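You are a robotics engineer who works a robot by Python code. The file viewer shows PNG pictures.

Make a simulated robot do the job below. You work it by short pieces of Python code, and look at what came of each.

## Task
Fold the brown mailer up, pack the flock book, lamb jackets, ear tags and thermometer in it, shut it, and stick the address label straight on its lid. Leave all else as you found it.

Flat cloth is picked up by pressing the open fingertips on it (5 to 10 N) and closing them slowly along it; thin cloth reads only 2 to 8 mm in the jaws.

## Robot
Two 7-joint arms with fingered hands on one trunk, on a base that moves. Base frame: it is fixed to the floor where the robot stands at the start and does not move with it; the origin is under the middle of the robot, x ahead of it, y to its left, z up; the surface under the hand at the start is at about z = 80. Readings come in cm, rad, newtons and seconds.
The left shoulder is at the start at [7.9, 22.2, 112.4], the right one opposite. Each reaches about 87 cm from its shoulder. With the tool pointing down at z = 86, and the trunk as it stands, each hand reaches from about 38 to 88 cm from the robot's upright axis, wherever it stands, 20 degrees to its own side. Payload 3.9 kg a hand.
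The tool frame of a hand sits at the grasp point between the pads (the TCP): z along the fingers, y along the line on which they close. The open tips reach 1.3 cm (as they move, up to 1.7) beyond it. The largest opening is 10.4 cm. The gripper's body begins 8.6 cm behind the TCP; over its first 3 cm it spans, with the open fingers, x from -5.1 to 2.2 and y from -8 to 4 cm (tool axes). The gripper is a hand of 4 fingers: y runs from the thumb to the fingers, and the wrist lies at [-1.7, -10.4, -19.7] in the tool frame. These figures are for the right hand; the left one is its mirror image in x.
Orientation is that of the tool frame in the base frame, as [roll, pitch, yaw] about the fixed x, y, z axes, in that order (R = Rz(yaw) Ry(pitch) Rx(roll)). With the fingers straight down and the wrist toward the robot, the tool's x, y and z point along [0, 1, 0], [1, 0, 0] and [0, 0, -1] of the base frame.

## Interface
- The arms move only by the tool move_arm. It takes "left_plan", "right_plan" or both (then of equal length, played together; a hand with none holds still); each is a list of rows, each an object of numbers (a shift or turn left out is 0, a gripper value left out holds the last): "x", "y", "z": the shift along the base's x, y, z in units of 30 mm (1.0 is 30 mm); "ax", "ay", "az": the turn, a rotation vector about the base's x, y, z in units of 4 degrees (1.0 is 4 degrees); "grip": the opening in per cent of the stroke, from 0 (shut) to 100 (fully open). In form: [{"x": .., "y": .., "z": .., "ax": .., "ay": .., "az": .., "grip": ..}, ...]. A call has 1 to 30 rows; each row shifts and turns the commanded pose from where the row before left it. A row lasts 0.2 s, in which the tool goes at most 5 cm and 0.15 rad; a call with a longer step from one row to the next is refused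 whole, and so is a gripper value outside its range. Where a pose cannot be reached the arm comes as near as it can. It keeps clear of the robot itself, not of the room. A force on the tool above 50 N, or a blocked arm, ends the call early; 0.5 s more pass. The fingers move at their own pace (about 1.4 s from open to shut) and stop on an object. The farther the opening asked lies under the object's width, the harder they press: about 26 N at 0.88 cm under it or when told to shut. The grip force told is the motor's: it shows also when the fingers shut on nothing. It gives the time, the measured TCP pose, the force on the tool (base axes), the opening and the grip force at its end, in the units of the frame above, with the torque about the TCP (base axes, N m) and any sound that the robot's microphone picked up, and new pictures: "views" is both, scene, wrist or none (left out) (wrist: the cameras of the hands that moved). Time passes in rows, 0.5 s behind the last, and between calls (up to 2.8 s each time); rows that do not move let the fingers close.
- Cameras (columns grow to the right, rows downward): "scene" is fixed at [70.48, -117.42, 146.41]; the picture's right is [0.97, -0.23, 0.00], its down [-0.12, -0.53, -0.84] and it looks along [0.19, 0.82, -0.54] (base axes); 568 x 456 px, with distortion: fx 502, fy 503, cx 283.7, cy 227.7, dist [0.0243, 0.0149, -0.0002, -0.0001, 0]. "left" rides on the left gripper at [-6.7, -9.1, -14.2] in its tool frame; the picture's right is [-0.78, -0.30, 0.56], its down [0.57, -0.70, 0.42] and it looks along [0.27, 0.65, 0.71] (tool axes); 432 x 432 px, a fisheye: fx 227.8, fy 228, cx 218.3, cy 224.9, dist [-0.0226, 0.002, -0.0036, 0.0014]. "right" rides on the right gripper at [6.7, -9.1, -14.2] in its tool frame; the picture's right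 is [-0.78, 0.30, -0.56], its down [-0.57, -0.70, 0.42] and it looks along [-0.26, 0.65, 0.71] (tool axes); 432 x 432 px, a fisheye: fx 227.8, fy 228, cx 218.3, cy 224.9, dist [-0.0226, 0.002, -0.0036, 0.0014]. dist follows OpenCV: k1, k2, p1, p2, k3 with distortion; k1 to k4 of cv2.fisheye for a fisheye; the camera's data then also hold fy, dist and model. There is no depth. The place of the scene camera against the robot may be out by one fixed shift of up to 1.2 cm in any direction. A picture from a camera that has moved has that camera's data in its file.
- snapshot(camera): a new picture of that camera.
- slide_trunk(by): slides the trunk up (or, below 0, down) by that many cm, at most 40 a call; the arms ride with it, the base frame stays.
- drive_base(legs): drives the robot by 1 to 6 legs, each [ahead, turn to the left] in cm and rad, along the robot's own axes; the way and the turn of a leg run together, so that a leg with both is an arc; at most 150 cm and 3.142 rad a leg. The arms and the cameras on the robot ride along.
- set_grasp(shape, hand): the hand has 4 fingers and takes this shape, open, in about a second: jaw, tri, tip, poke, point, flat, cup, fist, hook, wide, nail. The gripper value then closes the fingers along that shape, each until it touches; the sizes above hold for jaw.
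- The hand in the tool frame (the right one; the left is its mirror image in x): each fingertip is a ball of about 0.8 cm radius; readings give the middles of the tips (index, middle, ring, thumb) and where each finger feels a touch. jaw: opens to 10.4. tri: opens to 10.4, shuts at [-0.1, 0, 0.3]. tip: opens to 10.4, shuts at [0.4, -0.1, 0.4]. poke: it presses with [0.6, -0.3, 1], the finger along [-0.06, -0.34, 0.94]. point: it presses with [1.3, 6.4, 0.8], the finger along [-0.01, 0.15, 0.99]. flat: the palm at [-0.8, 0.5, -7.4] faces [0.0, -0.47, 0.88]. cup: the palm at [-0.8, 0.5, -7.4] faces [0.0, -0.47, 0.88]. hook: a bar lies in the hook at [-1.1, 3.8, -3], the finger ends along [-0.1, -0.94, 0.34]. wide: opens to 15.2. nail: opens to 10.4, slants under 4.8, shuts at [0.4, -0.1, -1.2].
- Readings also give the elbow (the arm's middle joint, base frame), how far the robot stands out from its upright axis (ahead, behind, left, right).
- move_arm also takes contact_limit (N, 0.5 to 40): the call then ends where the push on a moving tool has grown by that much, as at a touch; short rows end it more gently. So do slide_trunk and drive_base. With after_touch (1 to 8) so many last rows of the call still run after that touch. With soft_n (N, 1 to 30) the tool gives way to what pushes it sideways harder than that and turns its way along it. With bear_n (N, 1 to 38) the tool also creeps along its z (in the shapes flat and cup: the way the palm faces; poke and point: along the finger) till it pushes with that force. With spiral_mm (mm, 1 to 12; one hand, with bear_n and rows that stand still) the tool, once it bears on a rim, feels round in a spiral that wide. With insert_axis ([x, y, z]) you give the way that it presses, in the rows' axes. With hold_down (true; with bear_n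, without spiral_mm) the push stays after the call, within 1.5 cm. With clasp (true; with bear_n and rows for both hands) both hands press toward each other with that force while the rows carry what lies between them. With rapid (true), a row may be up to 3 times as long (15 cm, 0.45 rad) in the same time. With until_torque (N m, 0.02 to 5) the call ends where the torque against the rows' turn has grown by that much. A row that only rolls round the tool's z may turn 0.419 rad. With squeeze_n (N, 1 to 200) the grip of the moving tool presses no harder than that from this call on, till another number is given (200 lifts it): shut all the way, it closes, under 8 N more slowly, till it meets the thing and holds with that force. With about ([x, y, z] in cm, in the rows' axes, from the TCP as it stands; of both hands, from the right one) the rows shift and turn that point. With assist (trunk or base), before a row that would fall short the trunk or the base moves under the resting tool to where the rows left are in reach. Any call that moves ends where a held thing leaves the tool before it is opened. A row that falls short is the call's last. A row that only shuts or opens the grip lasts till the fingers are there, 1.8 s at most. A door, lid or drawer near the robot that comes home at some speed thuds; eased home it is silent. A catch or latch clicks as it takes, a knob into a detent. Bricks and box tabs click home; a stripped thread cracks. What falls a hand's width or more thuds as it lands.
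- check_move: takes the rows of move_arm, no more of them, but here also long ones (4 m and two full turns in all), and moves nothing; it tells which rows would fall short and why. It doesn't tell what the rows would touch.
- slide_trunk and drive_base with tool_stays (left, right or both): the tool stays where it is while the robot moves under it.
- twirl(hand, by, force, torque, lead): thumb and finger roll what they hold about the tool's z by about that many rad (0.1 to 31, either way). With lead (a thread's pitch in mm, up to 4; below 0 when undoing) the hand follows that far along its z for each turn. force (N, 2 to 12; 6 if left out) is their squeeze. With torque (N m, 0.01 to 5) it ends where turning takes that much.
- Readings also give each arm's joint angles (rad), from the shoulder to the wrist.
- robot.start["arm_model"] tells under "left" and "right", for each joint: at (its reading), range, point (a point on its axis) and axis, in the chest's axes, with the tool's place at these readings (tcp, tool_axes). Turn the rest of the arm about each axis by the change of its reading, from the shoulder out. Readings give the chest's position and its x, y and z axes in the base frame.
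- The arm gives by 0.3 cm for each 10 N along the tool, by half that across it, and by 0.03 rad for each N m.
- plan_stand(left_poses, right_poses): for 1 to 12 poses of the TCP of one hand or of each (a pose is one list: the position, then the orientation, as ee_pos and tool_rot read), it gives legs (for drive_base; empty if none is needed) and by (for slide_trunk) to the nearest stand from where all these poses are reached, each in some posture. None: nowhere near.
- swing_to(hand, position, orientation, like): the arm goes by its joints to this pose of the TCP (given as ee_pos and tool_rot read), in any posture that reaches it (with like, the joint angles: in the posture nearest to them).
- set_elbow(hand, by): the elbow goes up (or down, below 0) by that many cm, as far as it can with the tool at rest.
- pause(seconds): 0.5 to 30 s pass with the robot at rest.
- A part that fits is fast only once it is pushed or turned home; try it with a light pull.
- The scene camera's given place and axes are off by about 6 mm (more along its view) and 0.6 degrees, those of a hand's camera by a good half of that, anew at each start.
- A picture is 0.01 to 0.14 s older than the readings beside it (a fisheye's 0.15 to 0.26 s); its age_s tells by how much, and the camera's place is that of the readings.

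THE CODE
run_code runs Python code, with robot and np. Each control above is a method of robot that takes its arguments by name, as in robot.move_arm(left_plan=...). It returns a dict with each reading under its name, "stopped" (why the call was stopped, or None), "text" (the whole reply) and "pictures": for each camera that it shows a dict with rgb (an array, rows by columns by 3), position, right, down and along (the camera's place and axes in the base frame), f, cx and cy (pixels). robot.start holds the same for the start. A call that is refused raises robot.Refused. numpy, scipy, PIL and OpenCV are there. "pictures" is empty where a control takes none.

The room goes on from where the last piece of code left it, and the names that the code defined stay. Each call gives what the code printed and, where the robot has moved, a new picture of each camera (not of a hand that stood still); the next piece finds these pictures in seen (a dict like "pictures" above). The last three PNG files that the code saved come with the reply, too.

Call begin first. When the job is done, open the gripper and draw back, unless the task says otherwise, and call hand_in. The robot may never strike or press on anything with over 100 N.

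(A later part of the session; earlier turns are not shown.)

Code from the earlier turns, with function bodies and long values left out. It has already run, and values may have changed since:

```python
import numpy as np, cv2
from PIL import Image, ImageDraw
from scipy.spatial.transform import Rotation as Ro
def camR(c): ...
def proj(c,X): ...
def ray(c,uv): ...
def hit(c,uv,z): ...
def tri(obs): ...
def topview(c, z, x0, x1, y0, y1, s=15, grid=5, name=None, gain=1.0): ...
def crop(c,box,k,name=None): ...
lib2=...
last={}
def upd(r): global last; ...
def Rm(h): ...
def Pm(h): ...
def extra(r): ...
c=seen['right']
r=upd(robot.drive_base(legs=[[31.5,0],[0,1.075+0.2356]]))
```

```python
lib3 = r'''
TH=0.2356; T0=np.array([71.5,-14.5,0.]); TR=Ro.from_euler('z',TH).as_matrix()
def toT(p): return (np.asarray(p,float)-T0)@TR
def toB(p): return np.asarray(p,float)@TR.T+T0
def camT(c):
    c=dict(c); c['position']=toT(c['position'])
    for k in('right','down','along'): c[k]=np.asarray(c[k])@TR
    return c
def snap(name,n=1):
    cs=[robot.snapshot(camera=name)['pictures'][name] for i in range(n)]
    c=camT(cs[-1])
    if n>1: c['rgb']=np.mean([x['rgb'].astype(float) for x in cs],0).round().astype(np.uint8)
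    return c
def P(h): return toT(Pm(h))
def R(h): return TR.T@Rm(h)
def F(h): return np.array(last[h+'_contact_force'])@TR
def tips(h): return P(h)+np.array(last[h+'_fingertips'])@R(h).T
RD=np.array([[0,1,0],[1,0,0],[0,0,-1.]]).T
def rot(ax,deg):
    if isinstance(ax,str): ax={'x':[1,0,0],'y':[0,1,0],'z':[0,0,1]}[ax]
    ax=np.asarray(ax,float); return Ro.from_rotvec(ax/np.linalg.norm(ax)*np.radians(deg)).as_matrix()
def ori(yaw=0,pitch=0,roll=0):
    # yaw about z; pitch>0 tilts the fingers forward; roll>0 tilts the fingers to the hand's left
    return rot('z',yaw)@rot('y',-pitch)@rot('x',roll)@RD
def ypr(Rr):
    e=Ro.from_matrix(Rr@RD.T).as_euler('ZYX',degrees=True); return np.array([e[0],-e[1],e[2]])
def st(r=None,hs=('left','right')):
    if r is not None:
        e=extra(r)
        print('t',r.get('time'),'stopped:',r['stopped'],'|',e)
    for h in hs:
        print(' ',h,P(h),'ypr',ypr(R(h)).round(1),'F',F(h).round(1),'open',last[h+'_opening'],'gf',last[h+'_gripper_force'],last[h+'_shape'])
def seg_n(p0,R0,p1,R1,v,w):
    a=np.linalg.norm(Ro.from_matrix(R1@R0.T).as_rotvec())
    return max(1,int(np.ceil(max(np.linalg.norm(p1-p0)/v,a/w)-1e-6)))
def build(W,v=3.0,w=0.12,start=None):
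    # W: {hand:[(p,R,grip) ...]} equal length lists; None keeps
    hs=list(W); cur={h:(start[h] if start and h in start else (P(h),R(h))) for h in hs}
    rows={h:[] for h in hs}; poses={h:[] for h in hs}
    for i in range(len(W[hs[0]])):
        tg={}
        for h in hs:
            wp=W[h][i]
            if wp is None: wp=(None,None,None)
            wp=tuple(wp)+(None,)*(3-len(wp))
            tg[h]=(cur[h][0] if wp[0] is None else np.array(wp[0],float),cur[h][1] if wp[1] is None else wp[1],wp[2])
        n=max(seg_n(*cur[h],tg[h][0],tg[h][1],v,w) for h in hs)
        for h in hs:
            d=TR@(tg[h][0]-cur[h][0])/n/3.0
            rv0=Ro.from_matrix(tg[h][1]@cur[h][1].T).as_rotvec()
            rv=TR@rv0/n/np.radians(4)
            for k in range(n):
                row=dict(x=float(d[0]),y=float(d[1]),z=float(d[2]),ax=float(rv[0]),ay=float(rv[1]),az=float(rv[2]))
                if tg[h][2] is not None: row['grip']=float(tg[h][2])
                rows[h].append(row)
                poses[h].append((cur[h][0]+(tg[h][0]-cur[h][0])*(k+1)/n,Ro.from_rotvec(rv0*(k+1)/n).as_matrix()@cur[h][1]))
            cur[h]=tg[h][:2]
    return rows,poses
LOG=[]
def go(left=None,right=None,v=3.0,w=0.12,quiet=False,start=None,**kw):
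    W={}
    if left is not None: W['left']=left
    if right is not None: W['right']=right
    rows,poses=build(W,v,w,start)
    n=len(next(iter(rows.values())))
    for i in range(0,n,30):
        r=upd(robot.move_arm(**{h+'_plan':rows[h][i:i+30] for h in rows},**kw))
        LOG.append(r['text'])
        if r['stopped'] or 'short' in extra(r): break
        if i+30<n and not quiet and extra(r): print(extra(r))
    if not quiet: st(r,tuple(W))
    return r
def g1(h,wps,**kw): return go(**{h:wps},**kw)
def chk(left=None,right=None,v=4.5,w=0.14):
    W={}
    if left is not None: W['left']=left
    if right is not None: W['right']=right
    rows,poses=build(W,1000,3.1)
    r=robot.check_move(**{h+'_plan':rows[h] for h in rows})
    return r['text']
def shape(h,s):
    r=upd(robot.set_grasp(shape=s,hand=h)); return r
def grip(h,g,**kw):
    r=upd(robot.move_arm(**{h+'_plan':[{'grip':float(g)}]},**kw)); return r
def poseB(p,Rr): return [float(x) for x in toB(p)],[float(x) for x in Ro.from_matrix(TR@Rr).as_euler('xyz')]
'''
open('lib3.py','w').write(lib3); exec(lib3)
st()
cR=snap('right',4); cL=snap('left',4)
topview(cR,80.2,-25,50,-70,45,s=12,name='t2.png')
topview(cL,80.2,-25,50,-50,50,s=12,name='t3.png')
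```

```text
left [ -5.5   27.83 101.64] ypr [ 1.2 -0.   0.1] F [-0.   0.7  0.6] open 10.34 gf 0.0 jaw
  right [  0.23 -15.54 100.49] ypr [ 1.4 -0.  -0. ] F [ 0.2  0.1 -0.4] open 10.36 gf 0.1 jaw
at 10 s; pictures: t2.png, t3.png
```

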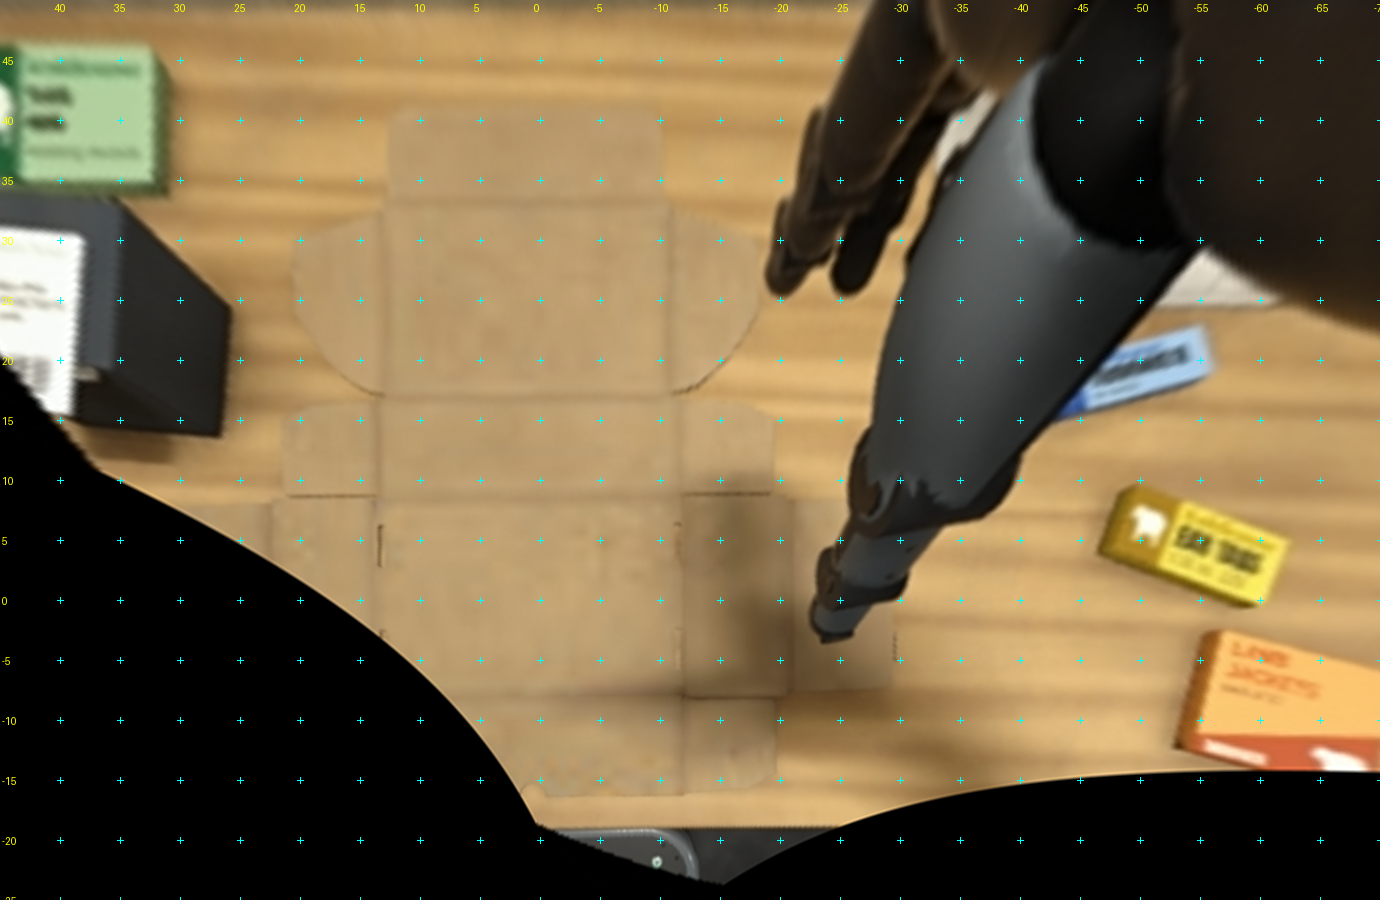

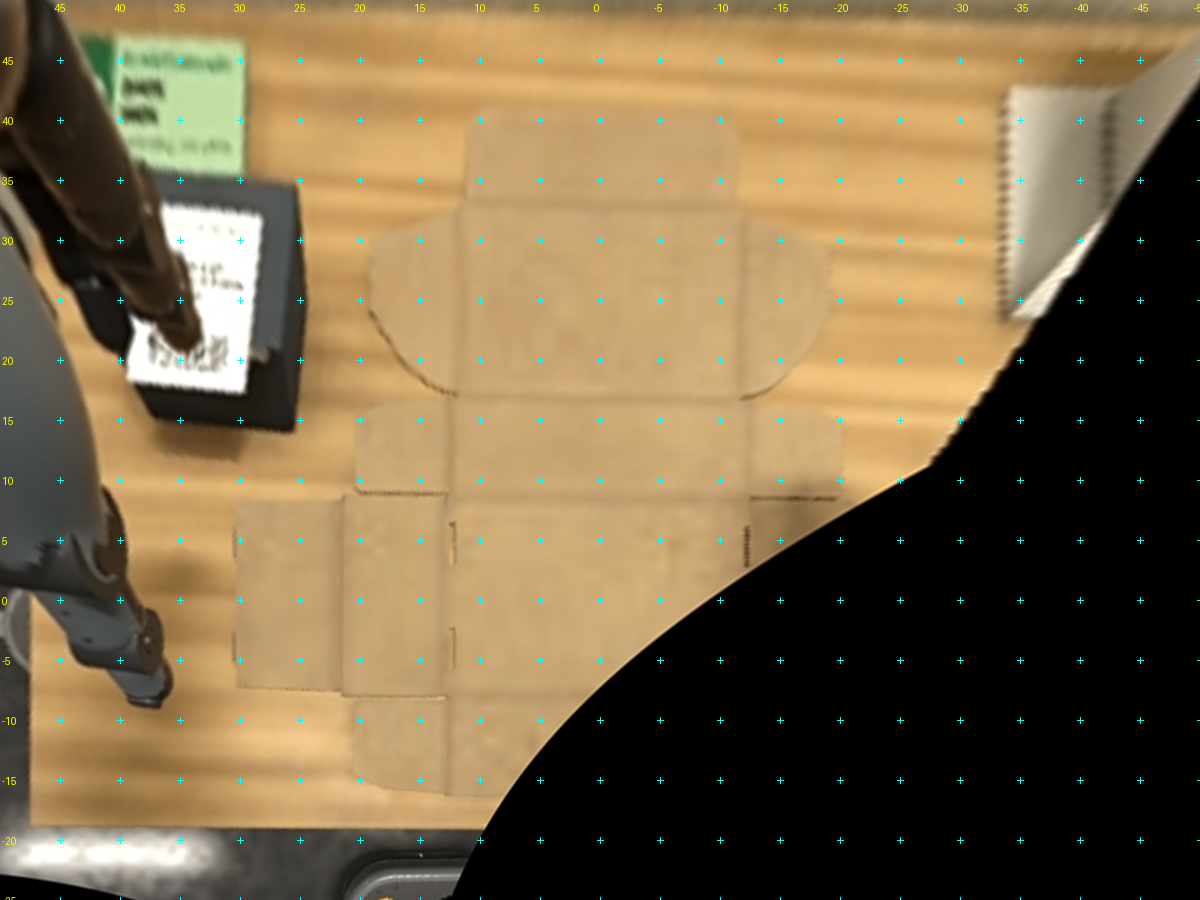

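```python
go(left=[((-8,22,96),ori(0))],right=[((-2,-12,100),ori(0))])
ims=[]
for s,g in [('point',None),('poke',None),('flat',None),('nail',30),('nail',0),('jaw',0)]:
    r=shape('right',s)
    if g is not None: r=grip('right',g)
    print(s,g,r['right_opening'],r['right_fingertips'],extra(r))
    a=snap('scene'); b=snap('left'); c=snap('right')
    u,v=proj(a,P('right')).astype(int)
    ims.append([crop(a,(u-80,v-80,u+50,v+30),3.6),Image.fromarray(b['rgb']),Image.fromarray(c['rgb'])])
for j in range(2):
    W=Image.new('RGB',(468+864,432*3))
    for i in range(3):
        x=0
        for im in ims[j*3+i]: W.paste(im,(x,432*i)); x+=im.width
    W.save('sh%d.png'%j)
```

```text
t 11.2 stopped: None | left joints allow a turn about the tool's z of: [4.014, -1.745] | right joints allow a turn about the tool's z of: [5.585, -0.524]
  left [-7.96 22.21 95.85] ypr [ 0.1 -0.   0.1] F [-0.2  0.1  1.2] open 10.39 gf 0.0 jaw
  right [ -2.02 -12.04 100.02] ypr [ 0. -0.  0.] F [-0.  -0.1  1. ] open 10.36 gf 0.0 jaw
point None 0.0 [[1.27, 6.49, 0.04], [-1.08, -0.78, -5.04], [-3.0, -1.11, -5.61], [2.18, 4.1, -2.13]] 
poke None 0.0 [[0.6, -0.41, 0.07], [-1.08, -0.49, -4.14], [-3.01, -0.71, -4.72], [1.66, 0.13, -3.43]] 
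flat None 0.0 [[1.61, 9.19, -1.89], [-1.11, 10.25, -1.64], [-3.87, 8.89, -1.52], [4.43, 5.34, -4.51]] 
nail 30 3.06 [[0.9, 2.21, -1.23], [-1.13, -0.35, -4.48], [-3.07, -0.75, -5.26], [0.16, -2.41, -1.31]] left_mean force: [0.15, -0.18, 0.03] | right_mean force: [0.01, 0.12, 0.06] | right joints allow a turn about the tool's z of: [5.585, -0.524]
nail 0 0.01 [[0.74, 0.45, -1.13], [-1.06, -0.36, -4.44], [-3.07, -0.79, -5.37], [0.08, -0.83, -1.33]] left_mean force: [0.06, -0.06, 0.08] | right_mean force: [0.11, 0.14, -0.12] | right joints allow a turn about the tool's z of: [5.585, -0.524]
jaw 0 0.0 [[0.8, 0.43, 0.38], [-1.08, 0.54, 0.36], [-2.96, 0.59, 0.07], [0.02, -0.71, 0.24]] left_mean force: [0.0, 0.06, 0.14] | right_mean force: [-0.11, -0.11, -0.09] | right joints allow a turn about the tool's z of: [5.585, -0.524]
at 28 s; pictures: scene, right, left, sh0.png, sh1.png
```

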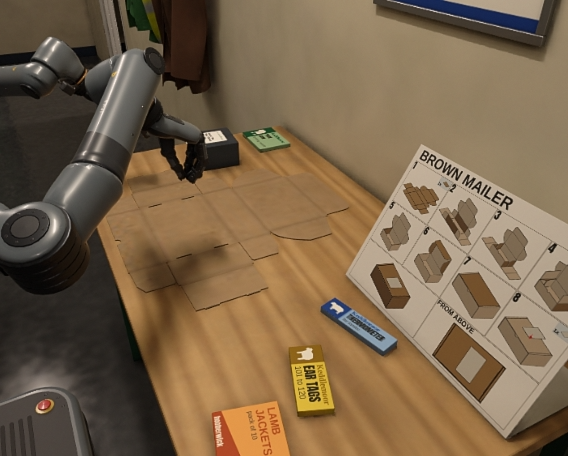

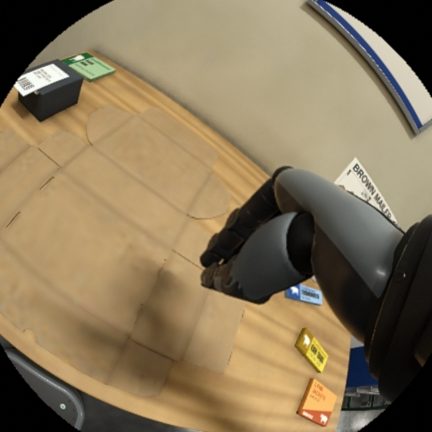

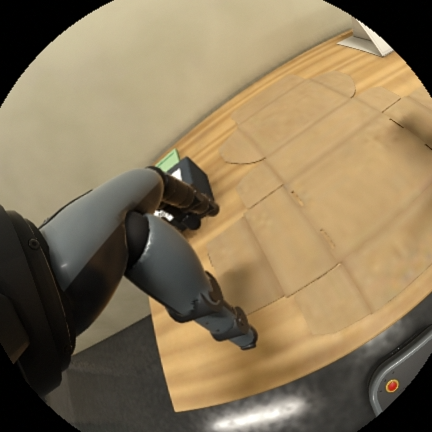

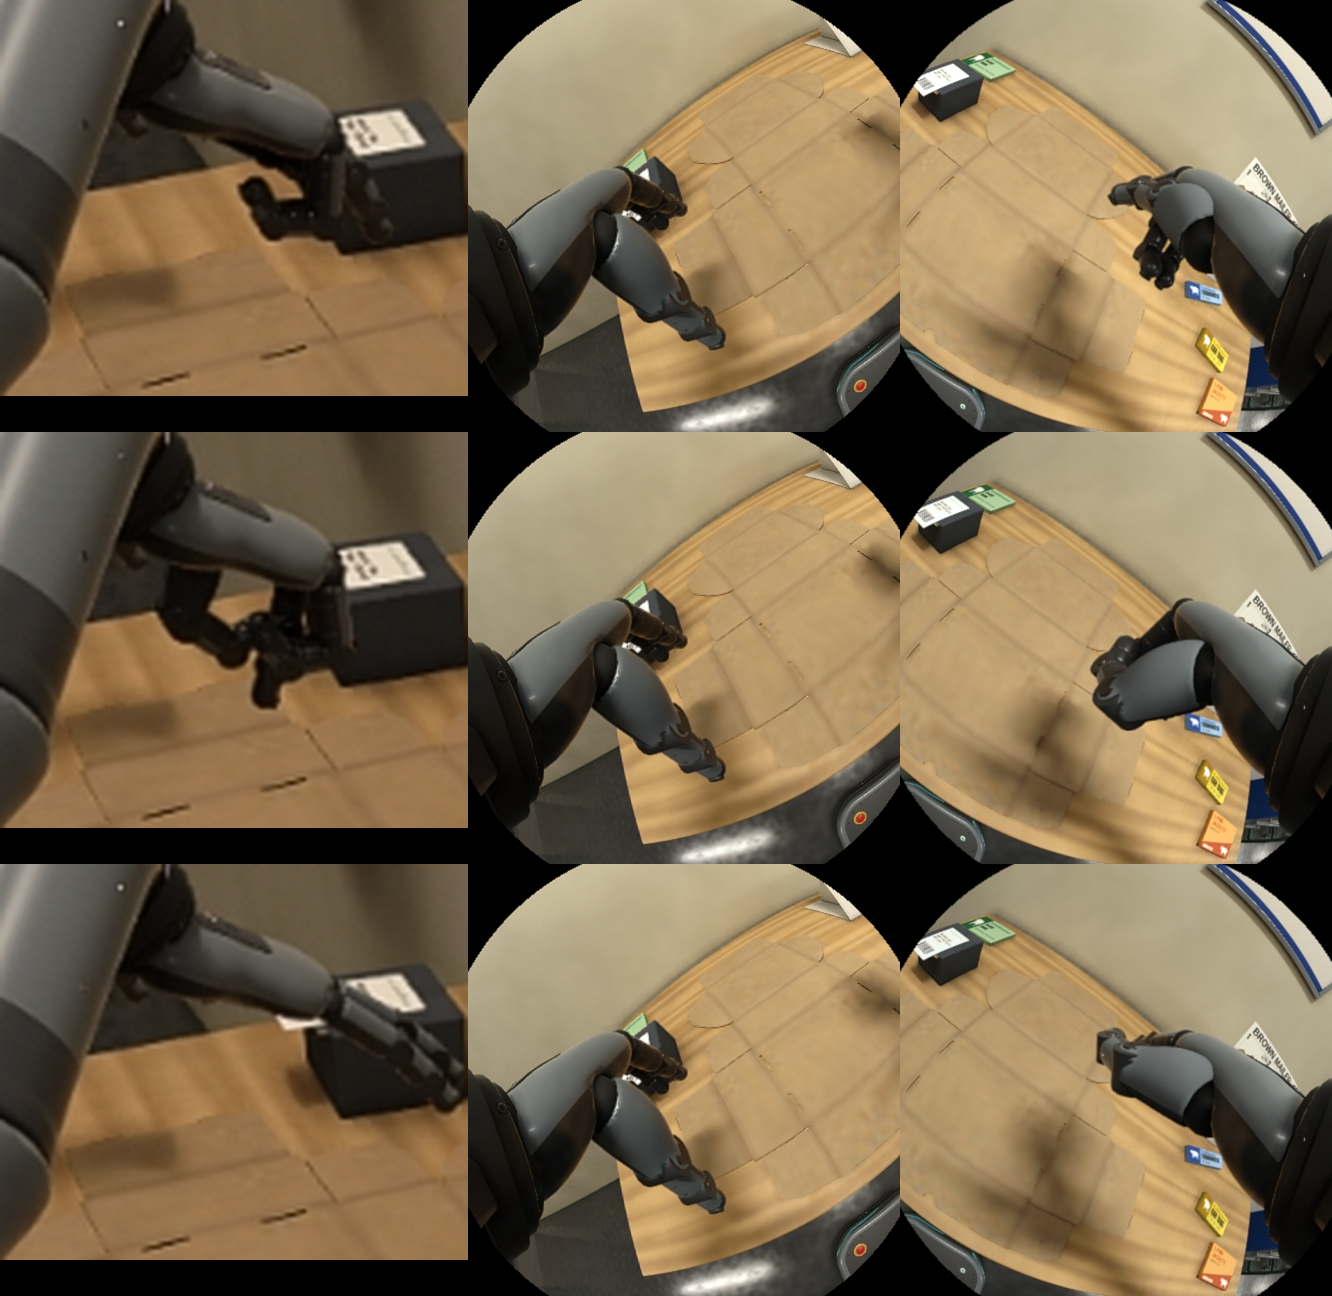

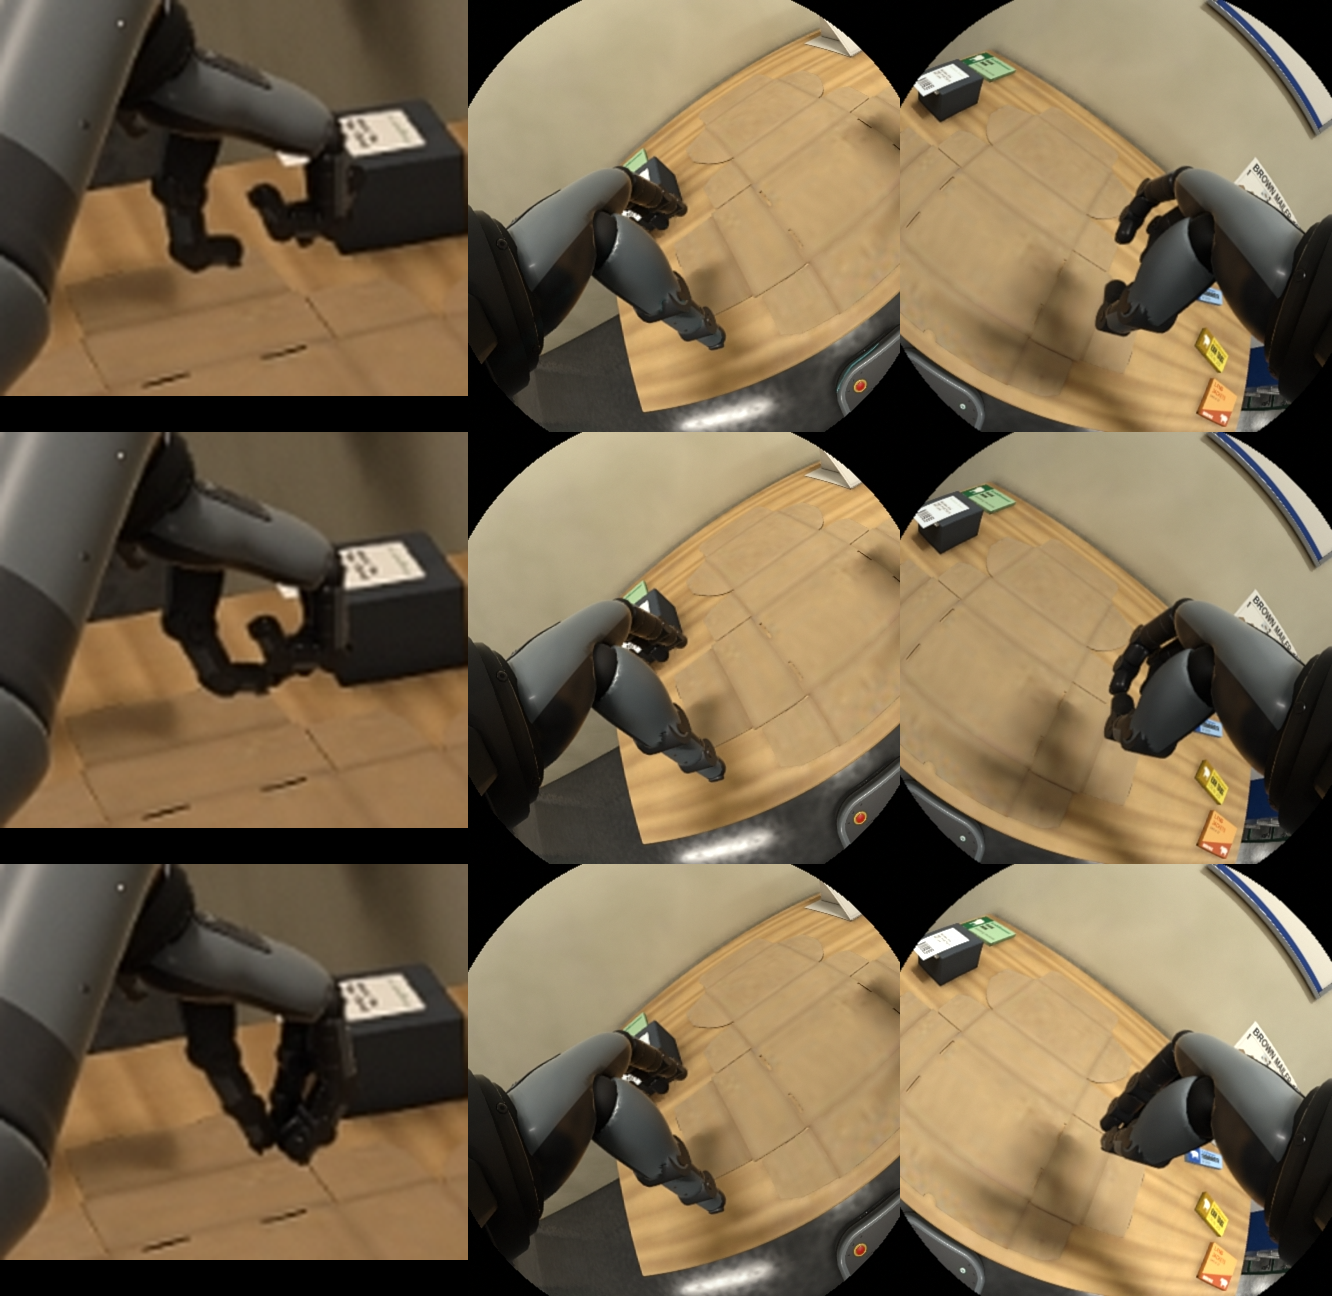

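```python
go(left=[((-2,10,92),ori(-60))],right=[((-4,-7,101),ori(10))])
ims=[]
for s,g in [('nail',45),('nail',15),('tip',60),('point',None),('poke',None),('jaw',30)]:
    r=shape('right',s)
    if g is not None: r=grip('right',g)
    print(s,g,r['right_opening'],r['right_fingertips'])
    b=snap('left',3)
    u,v=proj(b,P('right')+[0,0,3]).astype(int)
    im=crop(b,(u-75,v-75,u+75,v+75),3.2)
    ims.append(Image.fromarray((255*(np.array(im)/255.)**0.6).astype(np.uint8)))
def sheet(ims,nc,name):
    w=max(i.width for i in ims);h=max(i.height for i in ims)
    W=Image.new('RGB',(w*nc,h*((len(ims)+nc-1)//nc)))
    for k,im in enumerate(ims): W.paste(im,(w*(k%nc),h*(k//nc)))
    W.save(name)
sheet(ims,3,'sh.png')
```

```text
t 30.7 stopped: None | left joints allow a turn about the tool's z of: [2.967, -2.618] | right joints allow a turn about the tool's z of: [5.76, -0.524]
  left [-2.19  9.91 92.15] ypr [-60.2  -0.    0. ] F [ 0.6 -0.2  0.5] open 10.39 gf 0.2 jaw
  right [ -4.15  -7.06 101.17] ypr [ 9.7  0.  -0.3] F [ 0.3 -0.1 -0.5] open 0.0 gf 25.9 jaw
nail 45 4.66 [[1.06, 2.97, -1.27], [-1.06, -0.4, -4.63], [-2.98, -0.65, -5.46], [0.01, -3.3, -1.31]]
nail 15 1.56 [[0.81, 1.41, -1.14], [-1.05, -0.38, -4.62], [-2.98, -0.65, -5.46], [0.1, -1.5, -1.32]]
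tip 60 6.46 [[1.0, 3.71, 0.4], [-1.05, -0.38, -4.62], [-2.98, -0.65, -5.46], [0.04, -4.03, 0.35]]
point None 0.0 [[1.28, 6.35, 0.0], [-1.05, -0.79, -5.08], [-3.09, -1.0, -5.46], [2.03, 3.21, -2.7]]
poke None 0.0 [[0.64, -0.74, -0.06], [-1.11, -0.4, -4.13], [-2.99, -0.72, -4.93], [1.84, 0.28, -3.36]]
jaw 30 3.11 [[0.91, 2.33, 0.42], [-1.13, 2.38, 0.37], [-3.19, 2.38, 0.06], [0.01, -2.35, 0.15]]
at 45 s; pictures: scene, right, left, sh.png
```

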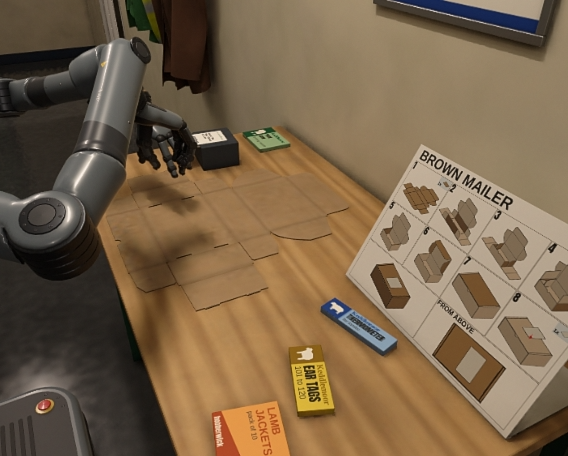

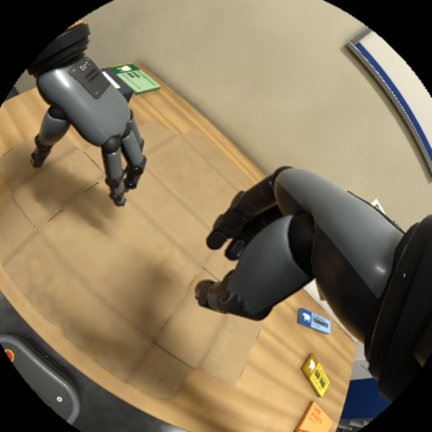

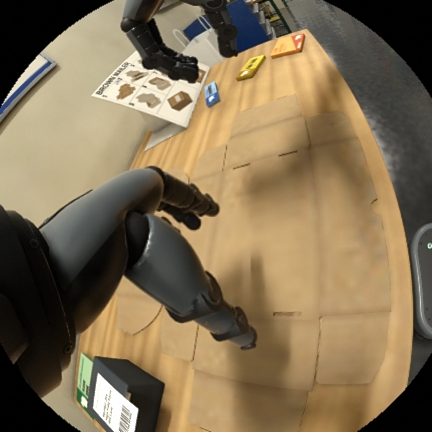

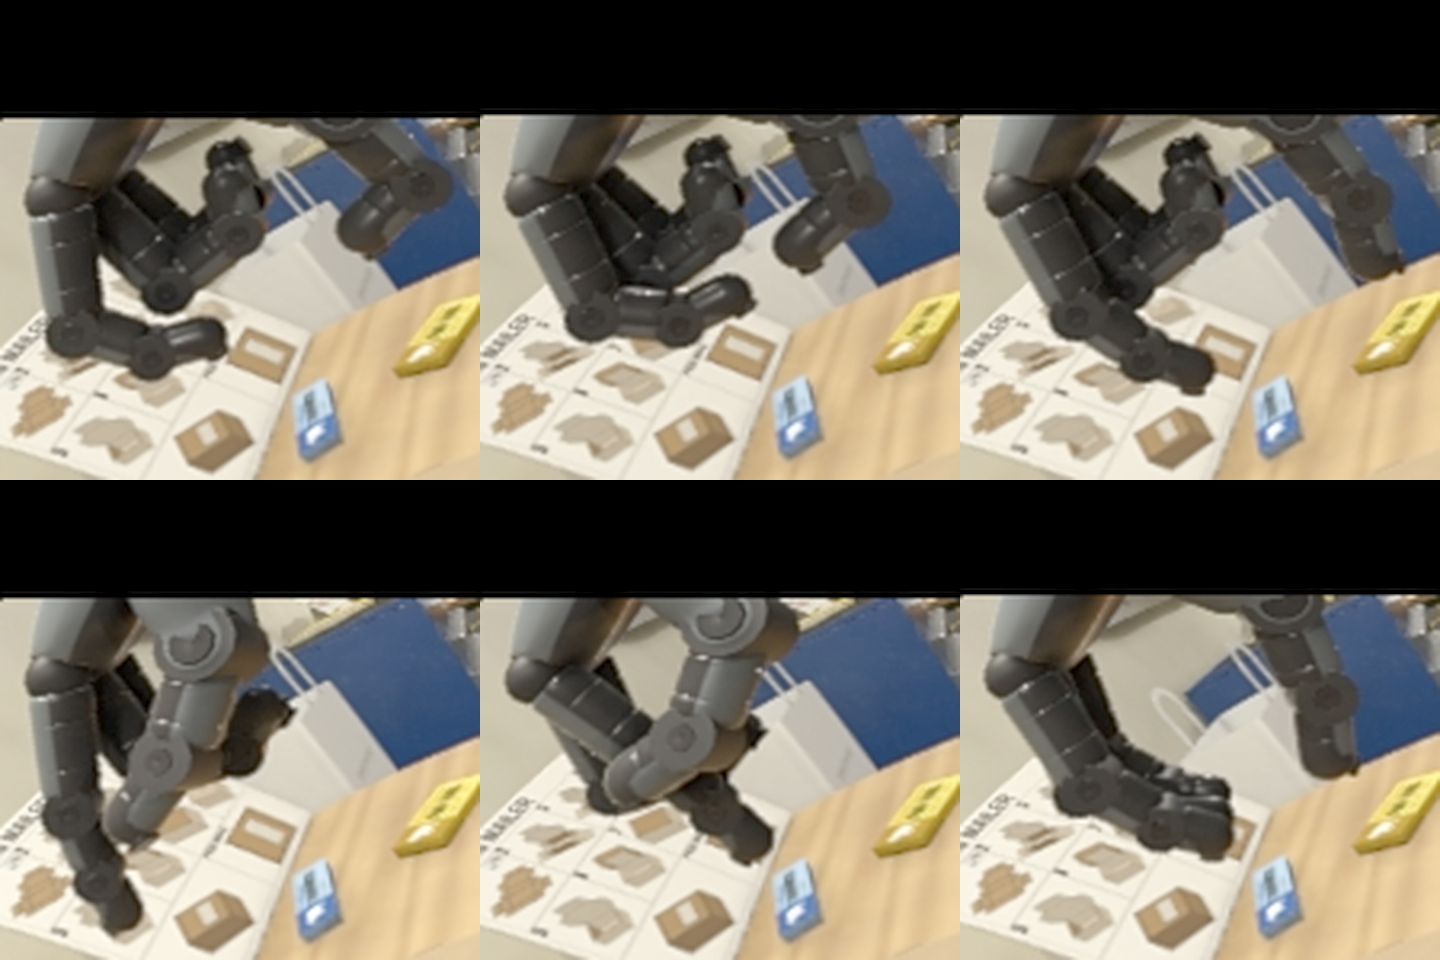

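```python
go(left=[((-4,18,98),ori(-20))],right=[((-4,-12,98),ori(10))],quiet=True)
shape('right','poke')
def touch(h,u,v,Rr,z0=83.0,z1=79.5,lim=2.0,up=True):
    g1(h,[((u,v,z0),Rr)],quiet=True)
    r=g1(h,[((u,v,z1),Rr)],v=0.15,contact_limit=lim,quiet=True)
    r2=upd(robot.pause(seconds=0.5))
    t=tips(h)
    print((u,v),r['stopped'],'P',P(h),'F',F(h),'tips z',t[:,2],extra(r2))
    if up: g1(h,[((u,v,z0),Rr)],quiet=True)
touch('right',-12,-25,ori(10),z0=84)
touch('right',-12,-16,ori(10),z0=82.5)
touch('right',0,-5,ori(10),z0=82.5)
touch('right',0,-27,ori(10),z0=82.5)
touch('right',0,-33,ori(10),z0=82.5)
print(LOG[-2])
```

```text
(-12, -25) stopped in row 25 (right hand): the force on the tool changed by as much as was asked; the commanded pose now lies on the row's line, as far along as the tool got P [-11.83 -24.83  80.49] F [-0.8  -0.32  0.2 ] tips z [80.85 85.09 85.86 84.82] left_mean force: [-0.26, -0.03, 0.04] | right_mean force: [-0.46, 0.06, 1.4]
(-12, -16) stopped in row 15 (right hand): the force on the tool changed by as much as was asked; the commanded pose now lies on the row's line, as far along as the tool got P [-11.83 -16.05  80.9 ] F [0.87 0.61 1.6 ] tips z [81.28 85.49 86.26 85.23] left_mean force: [-0.13, 0.02, -0.02] | right_mean force: [-0.29, 0.02, 0.86]
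(0, -5) stopped in row 15 (right hand): the force on the tool changed by as much as was asked; the commanded pose now lies on the row's line, as far along as the tool got P [ 0.15 -4.98 80.9 ] F [ 1.51 -0.16  1.1 ] tips z [81.19 85.5  86.27 85.19] left_mean force: [0.15, -0.13, -0.03] | right_mean force: [-0.09, 0.27, 2.74] | right_touch: [[0.94, -1.18, 0.56], -, -, -]
(0, -27) stopped in row 13 (right hand): the force on the tool changed by as much as was asked; the commanded pose now lies on the row's line, as far along as the tool got P [ -0.03 -26.94  80.85] F [ 0.03 -0.32  0.  ] tips z [81.33 85.45 86.23 85.05] left_mean force: [-0.31, -0.57, 0.09] | right_mean force: [0.05, -0.14, 0.37]
(0, -33) stopped in row 15 (right hand): the force on the tool changed by as much as was asked; the commanded pose now lies on the row's line, as far along as the tool got P [  0.03 -32.92  80.53] F [-0.84 -0.52  1.1 ] tips z [80.93 85.13 85.91 84.73] left_mean force: [0.11, 0.1, -0.13] | right_mean force: [-0.36, 0.26, 0.19] | right_touch: [[1.01, -1.36, 0.4], -, -, -]
time: 80.9
left_ee_pos: [63.53, 1.94, 97.92]
left_tool_rot: [3.141, 0.0, 1.46]
left_contact_force: [-0.3, 0.7, 0.1]
left_wrist_torque: [0.0, -0.01, 0.03]
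left_opening: 10.39
left_gripper_force: 0.0
left_shape: jaw
left_fingertips: [[-1.16, 5.88, 0.29], [1.12, 6.02, 0.4], [3.48, 6.03, 0.02], [0.0, -6.06, 0.18]]
left_joint angles: [0.677, 1.166, -0.508, 2.265, 1.049, -1.361, 0.707]
left_elbow: [25.32, 22.77, 105.84]
right_ee_pos: [79.19, -46.5, 80.57]
right_tool_rot: [3.141, 0.001, 1.988]
right_contact_force: [-0.4, 0.5, 1.4]
right_wrist_torque: [0.0, 0.03, 0.0]
right_opening: 0.01
right_gripper_force: 0.1
right_shape: poke
right_fingertips: [[0.57, -1.45, -0.24], [-1.09, -0.29, -4.6], [-3.06, -0.71, -5.38], [1.7, 1.58, -4.2]]
right_touch: [[0.95, -1.26, 0.64], -, -, -]
right_joint angles: [0.374, 1.365, -0.541, 1.628, -1.855, 0.763, -2.981]
right_elbow: [43.24, -71.68, 107.09]
right joints allow a turn about the tool's z of: [6.109, 0.0]
trunk travel left (down, up): [-57.6, 36.4]
robot x, y, heading: [15.16, -27.88, 0.256]
stands out: [62.4, 24.4, 53.9, 56.1]
chest position: [15.25, -27.98, 112.38]
chest axes: [[0.9667, 0.2559, 0.0], [-0.2559, 0.9667, 0.0], [0.0, 0.0, 1.0]]
stopped in row 15 (right hand): the force on the tool changed by as much as was asked; the commanded pose now lies on the row's line, as far along as the tool got
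at 82 s; pictures: scene, right, left
```

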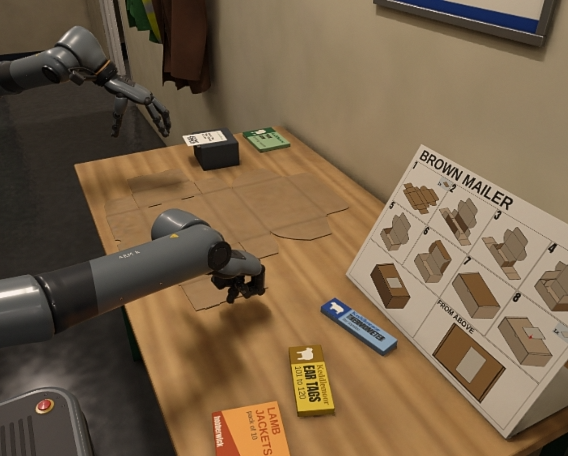

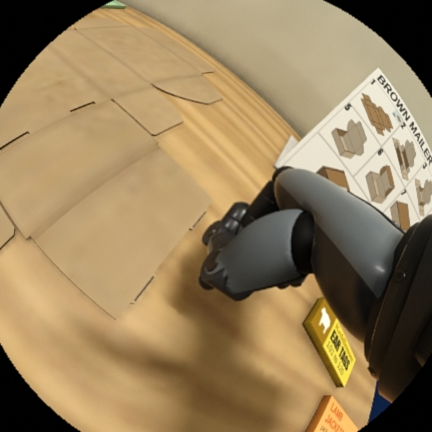

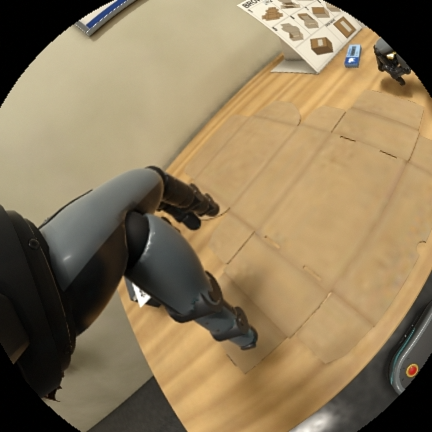

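```python
lib4=r'''
AM=robot.start['arm_model']
def chest():
    return toT(last['chest position']), TR.T@np.array(last['chest axes']).T
def fk(h,q,ch=None):
    m=AM[h]; Rr=np.eye(3); t=np.zeros(3); pts=[];axs=[]
    for i in range(7):
        p=Rr@np.array(m['point'][i])+t; a=Rr@np.array(m['axis'][i]); a/=np.linalg.norm(a)
        pts.append(p); axs.append(a)
        Q=Ro.from_rotvec(a*(q[i]-m['at'][i])).as_matrix()
        Rr=Q@Rr; t=Q@(t-p)+p
    tcp=Rr@np.array(m['tcp'])+t; Rt=Rr@np.array(m['tool_axes']).T
    c,C=ch or chest()
    return C@tcp+c, C@Rt, np.array(pts)@C.T+c, np.array(axs)@C.T
def ik(h,p,Rr,q0=None,ch=None,it=80):
    q=np.array(q0 if q0 is not None else last[h+'_joint angles'],float); rg=np.array(AM[h]['range']); mid=rg.mean(1); half=(rg[:,1]-rg[:,0])/2
    for k in range(it):
        t,Rt,pts,axs=fk(h,q,ch)
        e=np.r_[(np.array(p)-t)/20,Ro.from_matrix(Rr@Rt.T).as_rotvec()]
        J=np.vstack([np.cross(axs,t-pts).T/20,axs.T])
        Jp=J.T@np.linalg.inv(J@J.T+1e-3*np.eye(6))
        dq=Jp@e
        if k<it-12: dq=dq+(np.eye(7)-Jp@J)@(-0.25*((q-mid)/half)**5)
        q=np.clip(q+dq*min(1,0.3/(np.abs(dq).max()+1e-9)),rg[:,0]+0.02,rg[:,1]-0.02)
    return q,np.linalg.norm(e[:3])*20,np.degrees(np.linalg.norm(e[3:]))
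def sheet(ims,nc,name):
    w=max(i.width for i in ims);h=max(i.height for i in ims)
    W=Image.new('RGB',(w*nc,h*((len(ims)+nc-1)//nc)))
    for k,im in enumerate(ims): W.paste(im,(w*(k%nc),h*(k//nc)))
    W.save(name)
def swing(h,p,Rr,like=None):
    pb,ob=poseB(p,Rr); kw={} if like is None else dict(like=[float(x) for x in like])
    r=upd(robot.swing_to(hand=h,position=pb,orientation=ob,**kw)); st(r,(h,)); print('  q',r[h+'_joint angles']); return r
'''
open('lib4.py','w').write(lib4); exec(lib4)
go(right=[((-4,-28,90),ori(10)),((-6,-28,108),ori(10))])
for h in('left','right'):
    t,Rt,pts,_=fk(h,last[h+'_joint angles']); print(t,P(h),ypr(Rt),pts[3],toT(last[h+'_elbow']))
q,e1,e2=ik('right',(-6,-28,108),ori(10),q0=last['left_joint angles']); print(q,e1,e2)
swing('right',(-6,-28,108),ori(10),like=q)
```

```text
t 84.8 stopped: None | right joints allow a turn about the tool's z of: [5.934, 0.0]
  right [ -6.2  -28.26 107.85] ypr [ 9.8 -0.1  0.3] F [-0.1  0.4 -0.3] open 0.01 gf 0.1 poke
[-3.97 17.8  97.94] [-3.89 17.84 97.92] [-19.79   0.02  -0.13] [-36.18  46.93 105.84] [-36.2   47.02 105.84]
[ -6.12 -28.37 107.91] [ -6.2  -28.26 107.85] [ 9.76 -0.2   0.2 ] [-44.15 -49.76 119.71] [-44.16 -49.2  119.69]
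[ 0.41  1.78 -0.04  2.26  1.57 -1.18  0.69] 1.0048591735576163e-14 6.481630016872139e-14
t 89.9 stopped: None | 
  right [ -6.11 -28.04 108.  ] ypr [10.1 -0.   0.2] F [-0.5 -0.8  0.2] open 0.01 gf 0.1 poke
  q [0.393, 1.763, -0.024, 2.257, 1.56, -1.194, 0.689]
at 90 s; pictures: scene, right
```

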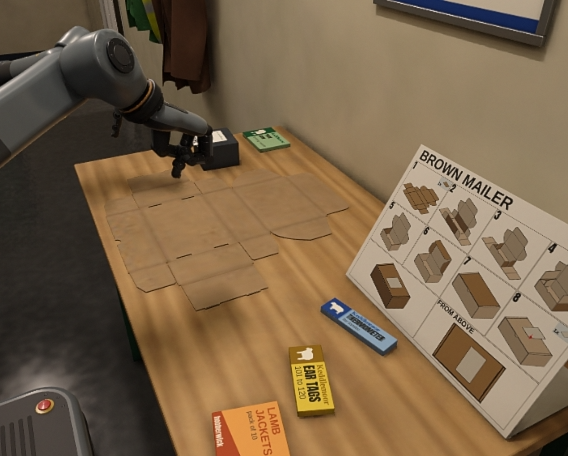

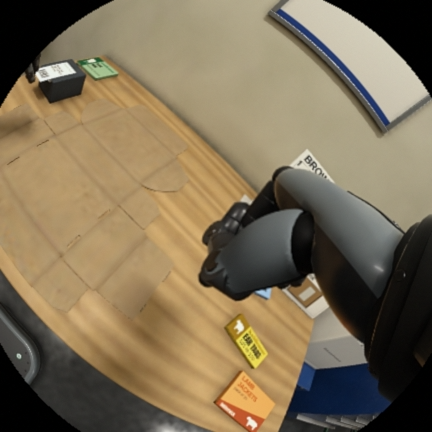

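```python
shape('left','point'); shape('right','point')
V=[]
def view(h,n=3):
    c=snap(h,n); c['h']=h; c['P']=P(h); c['R']=R(h); return c
go(left=[((-12,34,106),ori(0))],quiet=True)
for p,o in [((0,-16,98),ori(0)),((4,-12,92),ori(45)),((-4,-4,94),ori(85,0)),((8,-8,96),ori(-20,-10)),((18,-10,95),ori(20,-15)),((-6,-20,93),ori(30,15))]:
    r=go(right=[(p,o)],quiet=True); 
    if extra(r).count('short'): print(extra(r))
    V.append(view('right'))
go(right=[((-12,-34,106),ori(0))],quiet=True)
for p,o in [((0,16,100),ori(0)),((4,12,94),ori(-45)),((-4,4,94),ori(-85,0)),((8,8,96),ori(20,-10)),((18,10,96),ori(-20,-15)),((-6,20,95),ori(-30,15))]:
    r=go(left=[(p,o)],quiet=True); 
    if extra(r).count('short'): print(extra(r))
    V.append(view('left'))
go(left=[((-12,34,106),ori(0))],quiet=True)
SC=snap('scene',6)
sheet([topview(c,80.35,-22,44,-34,34,s=7,grid=10) for c in V[:6]],3,'a.png')
sheet([topview(c,80.35,-22,44,-34,34,s=7,grid=10) for c in V[6:]],3,'b.png')
```

```text
at 127 s; pictures: scene, right, left, a.png, b.png
```

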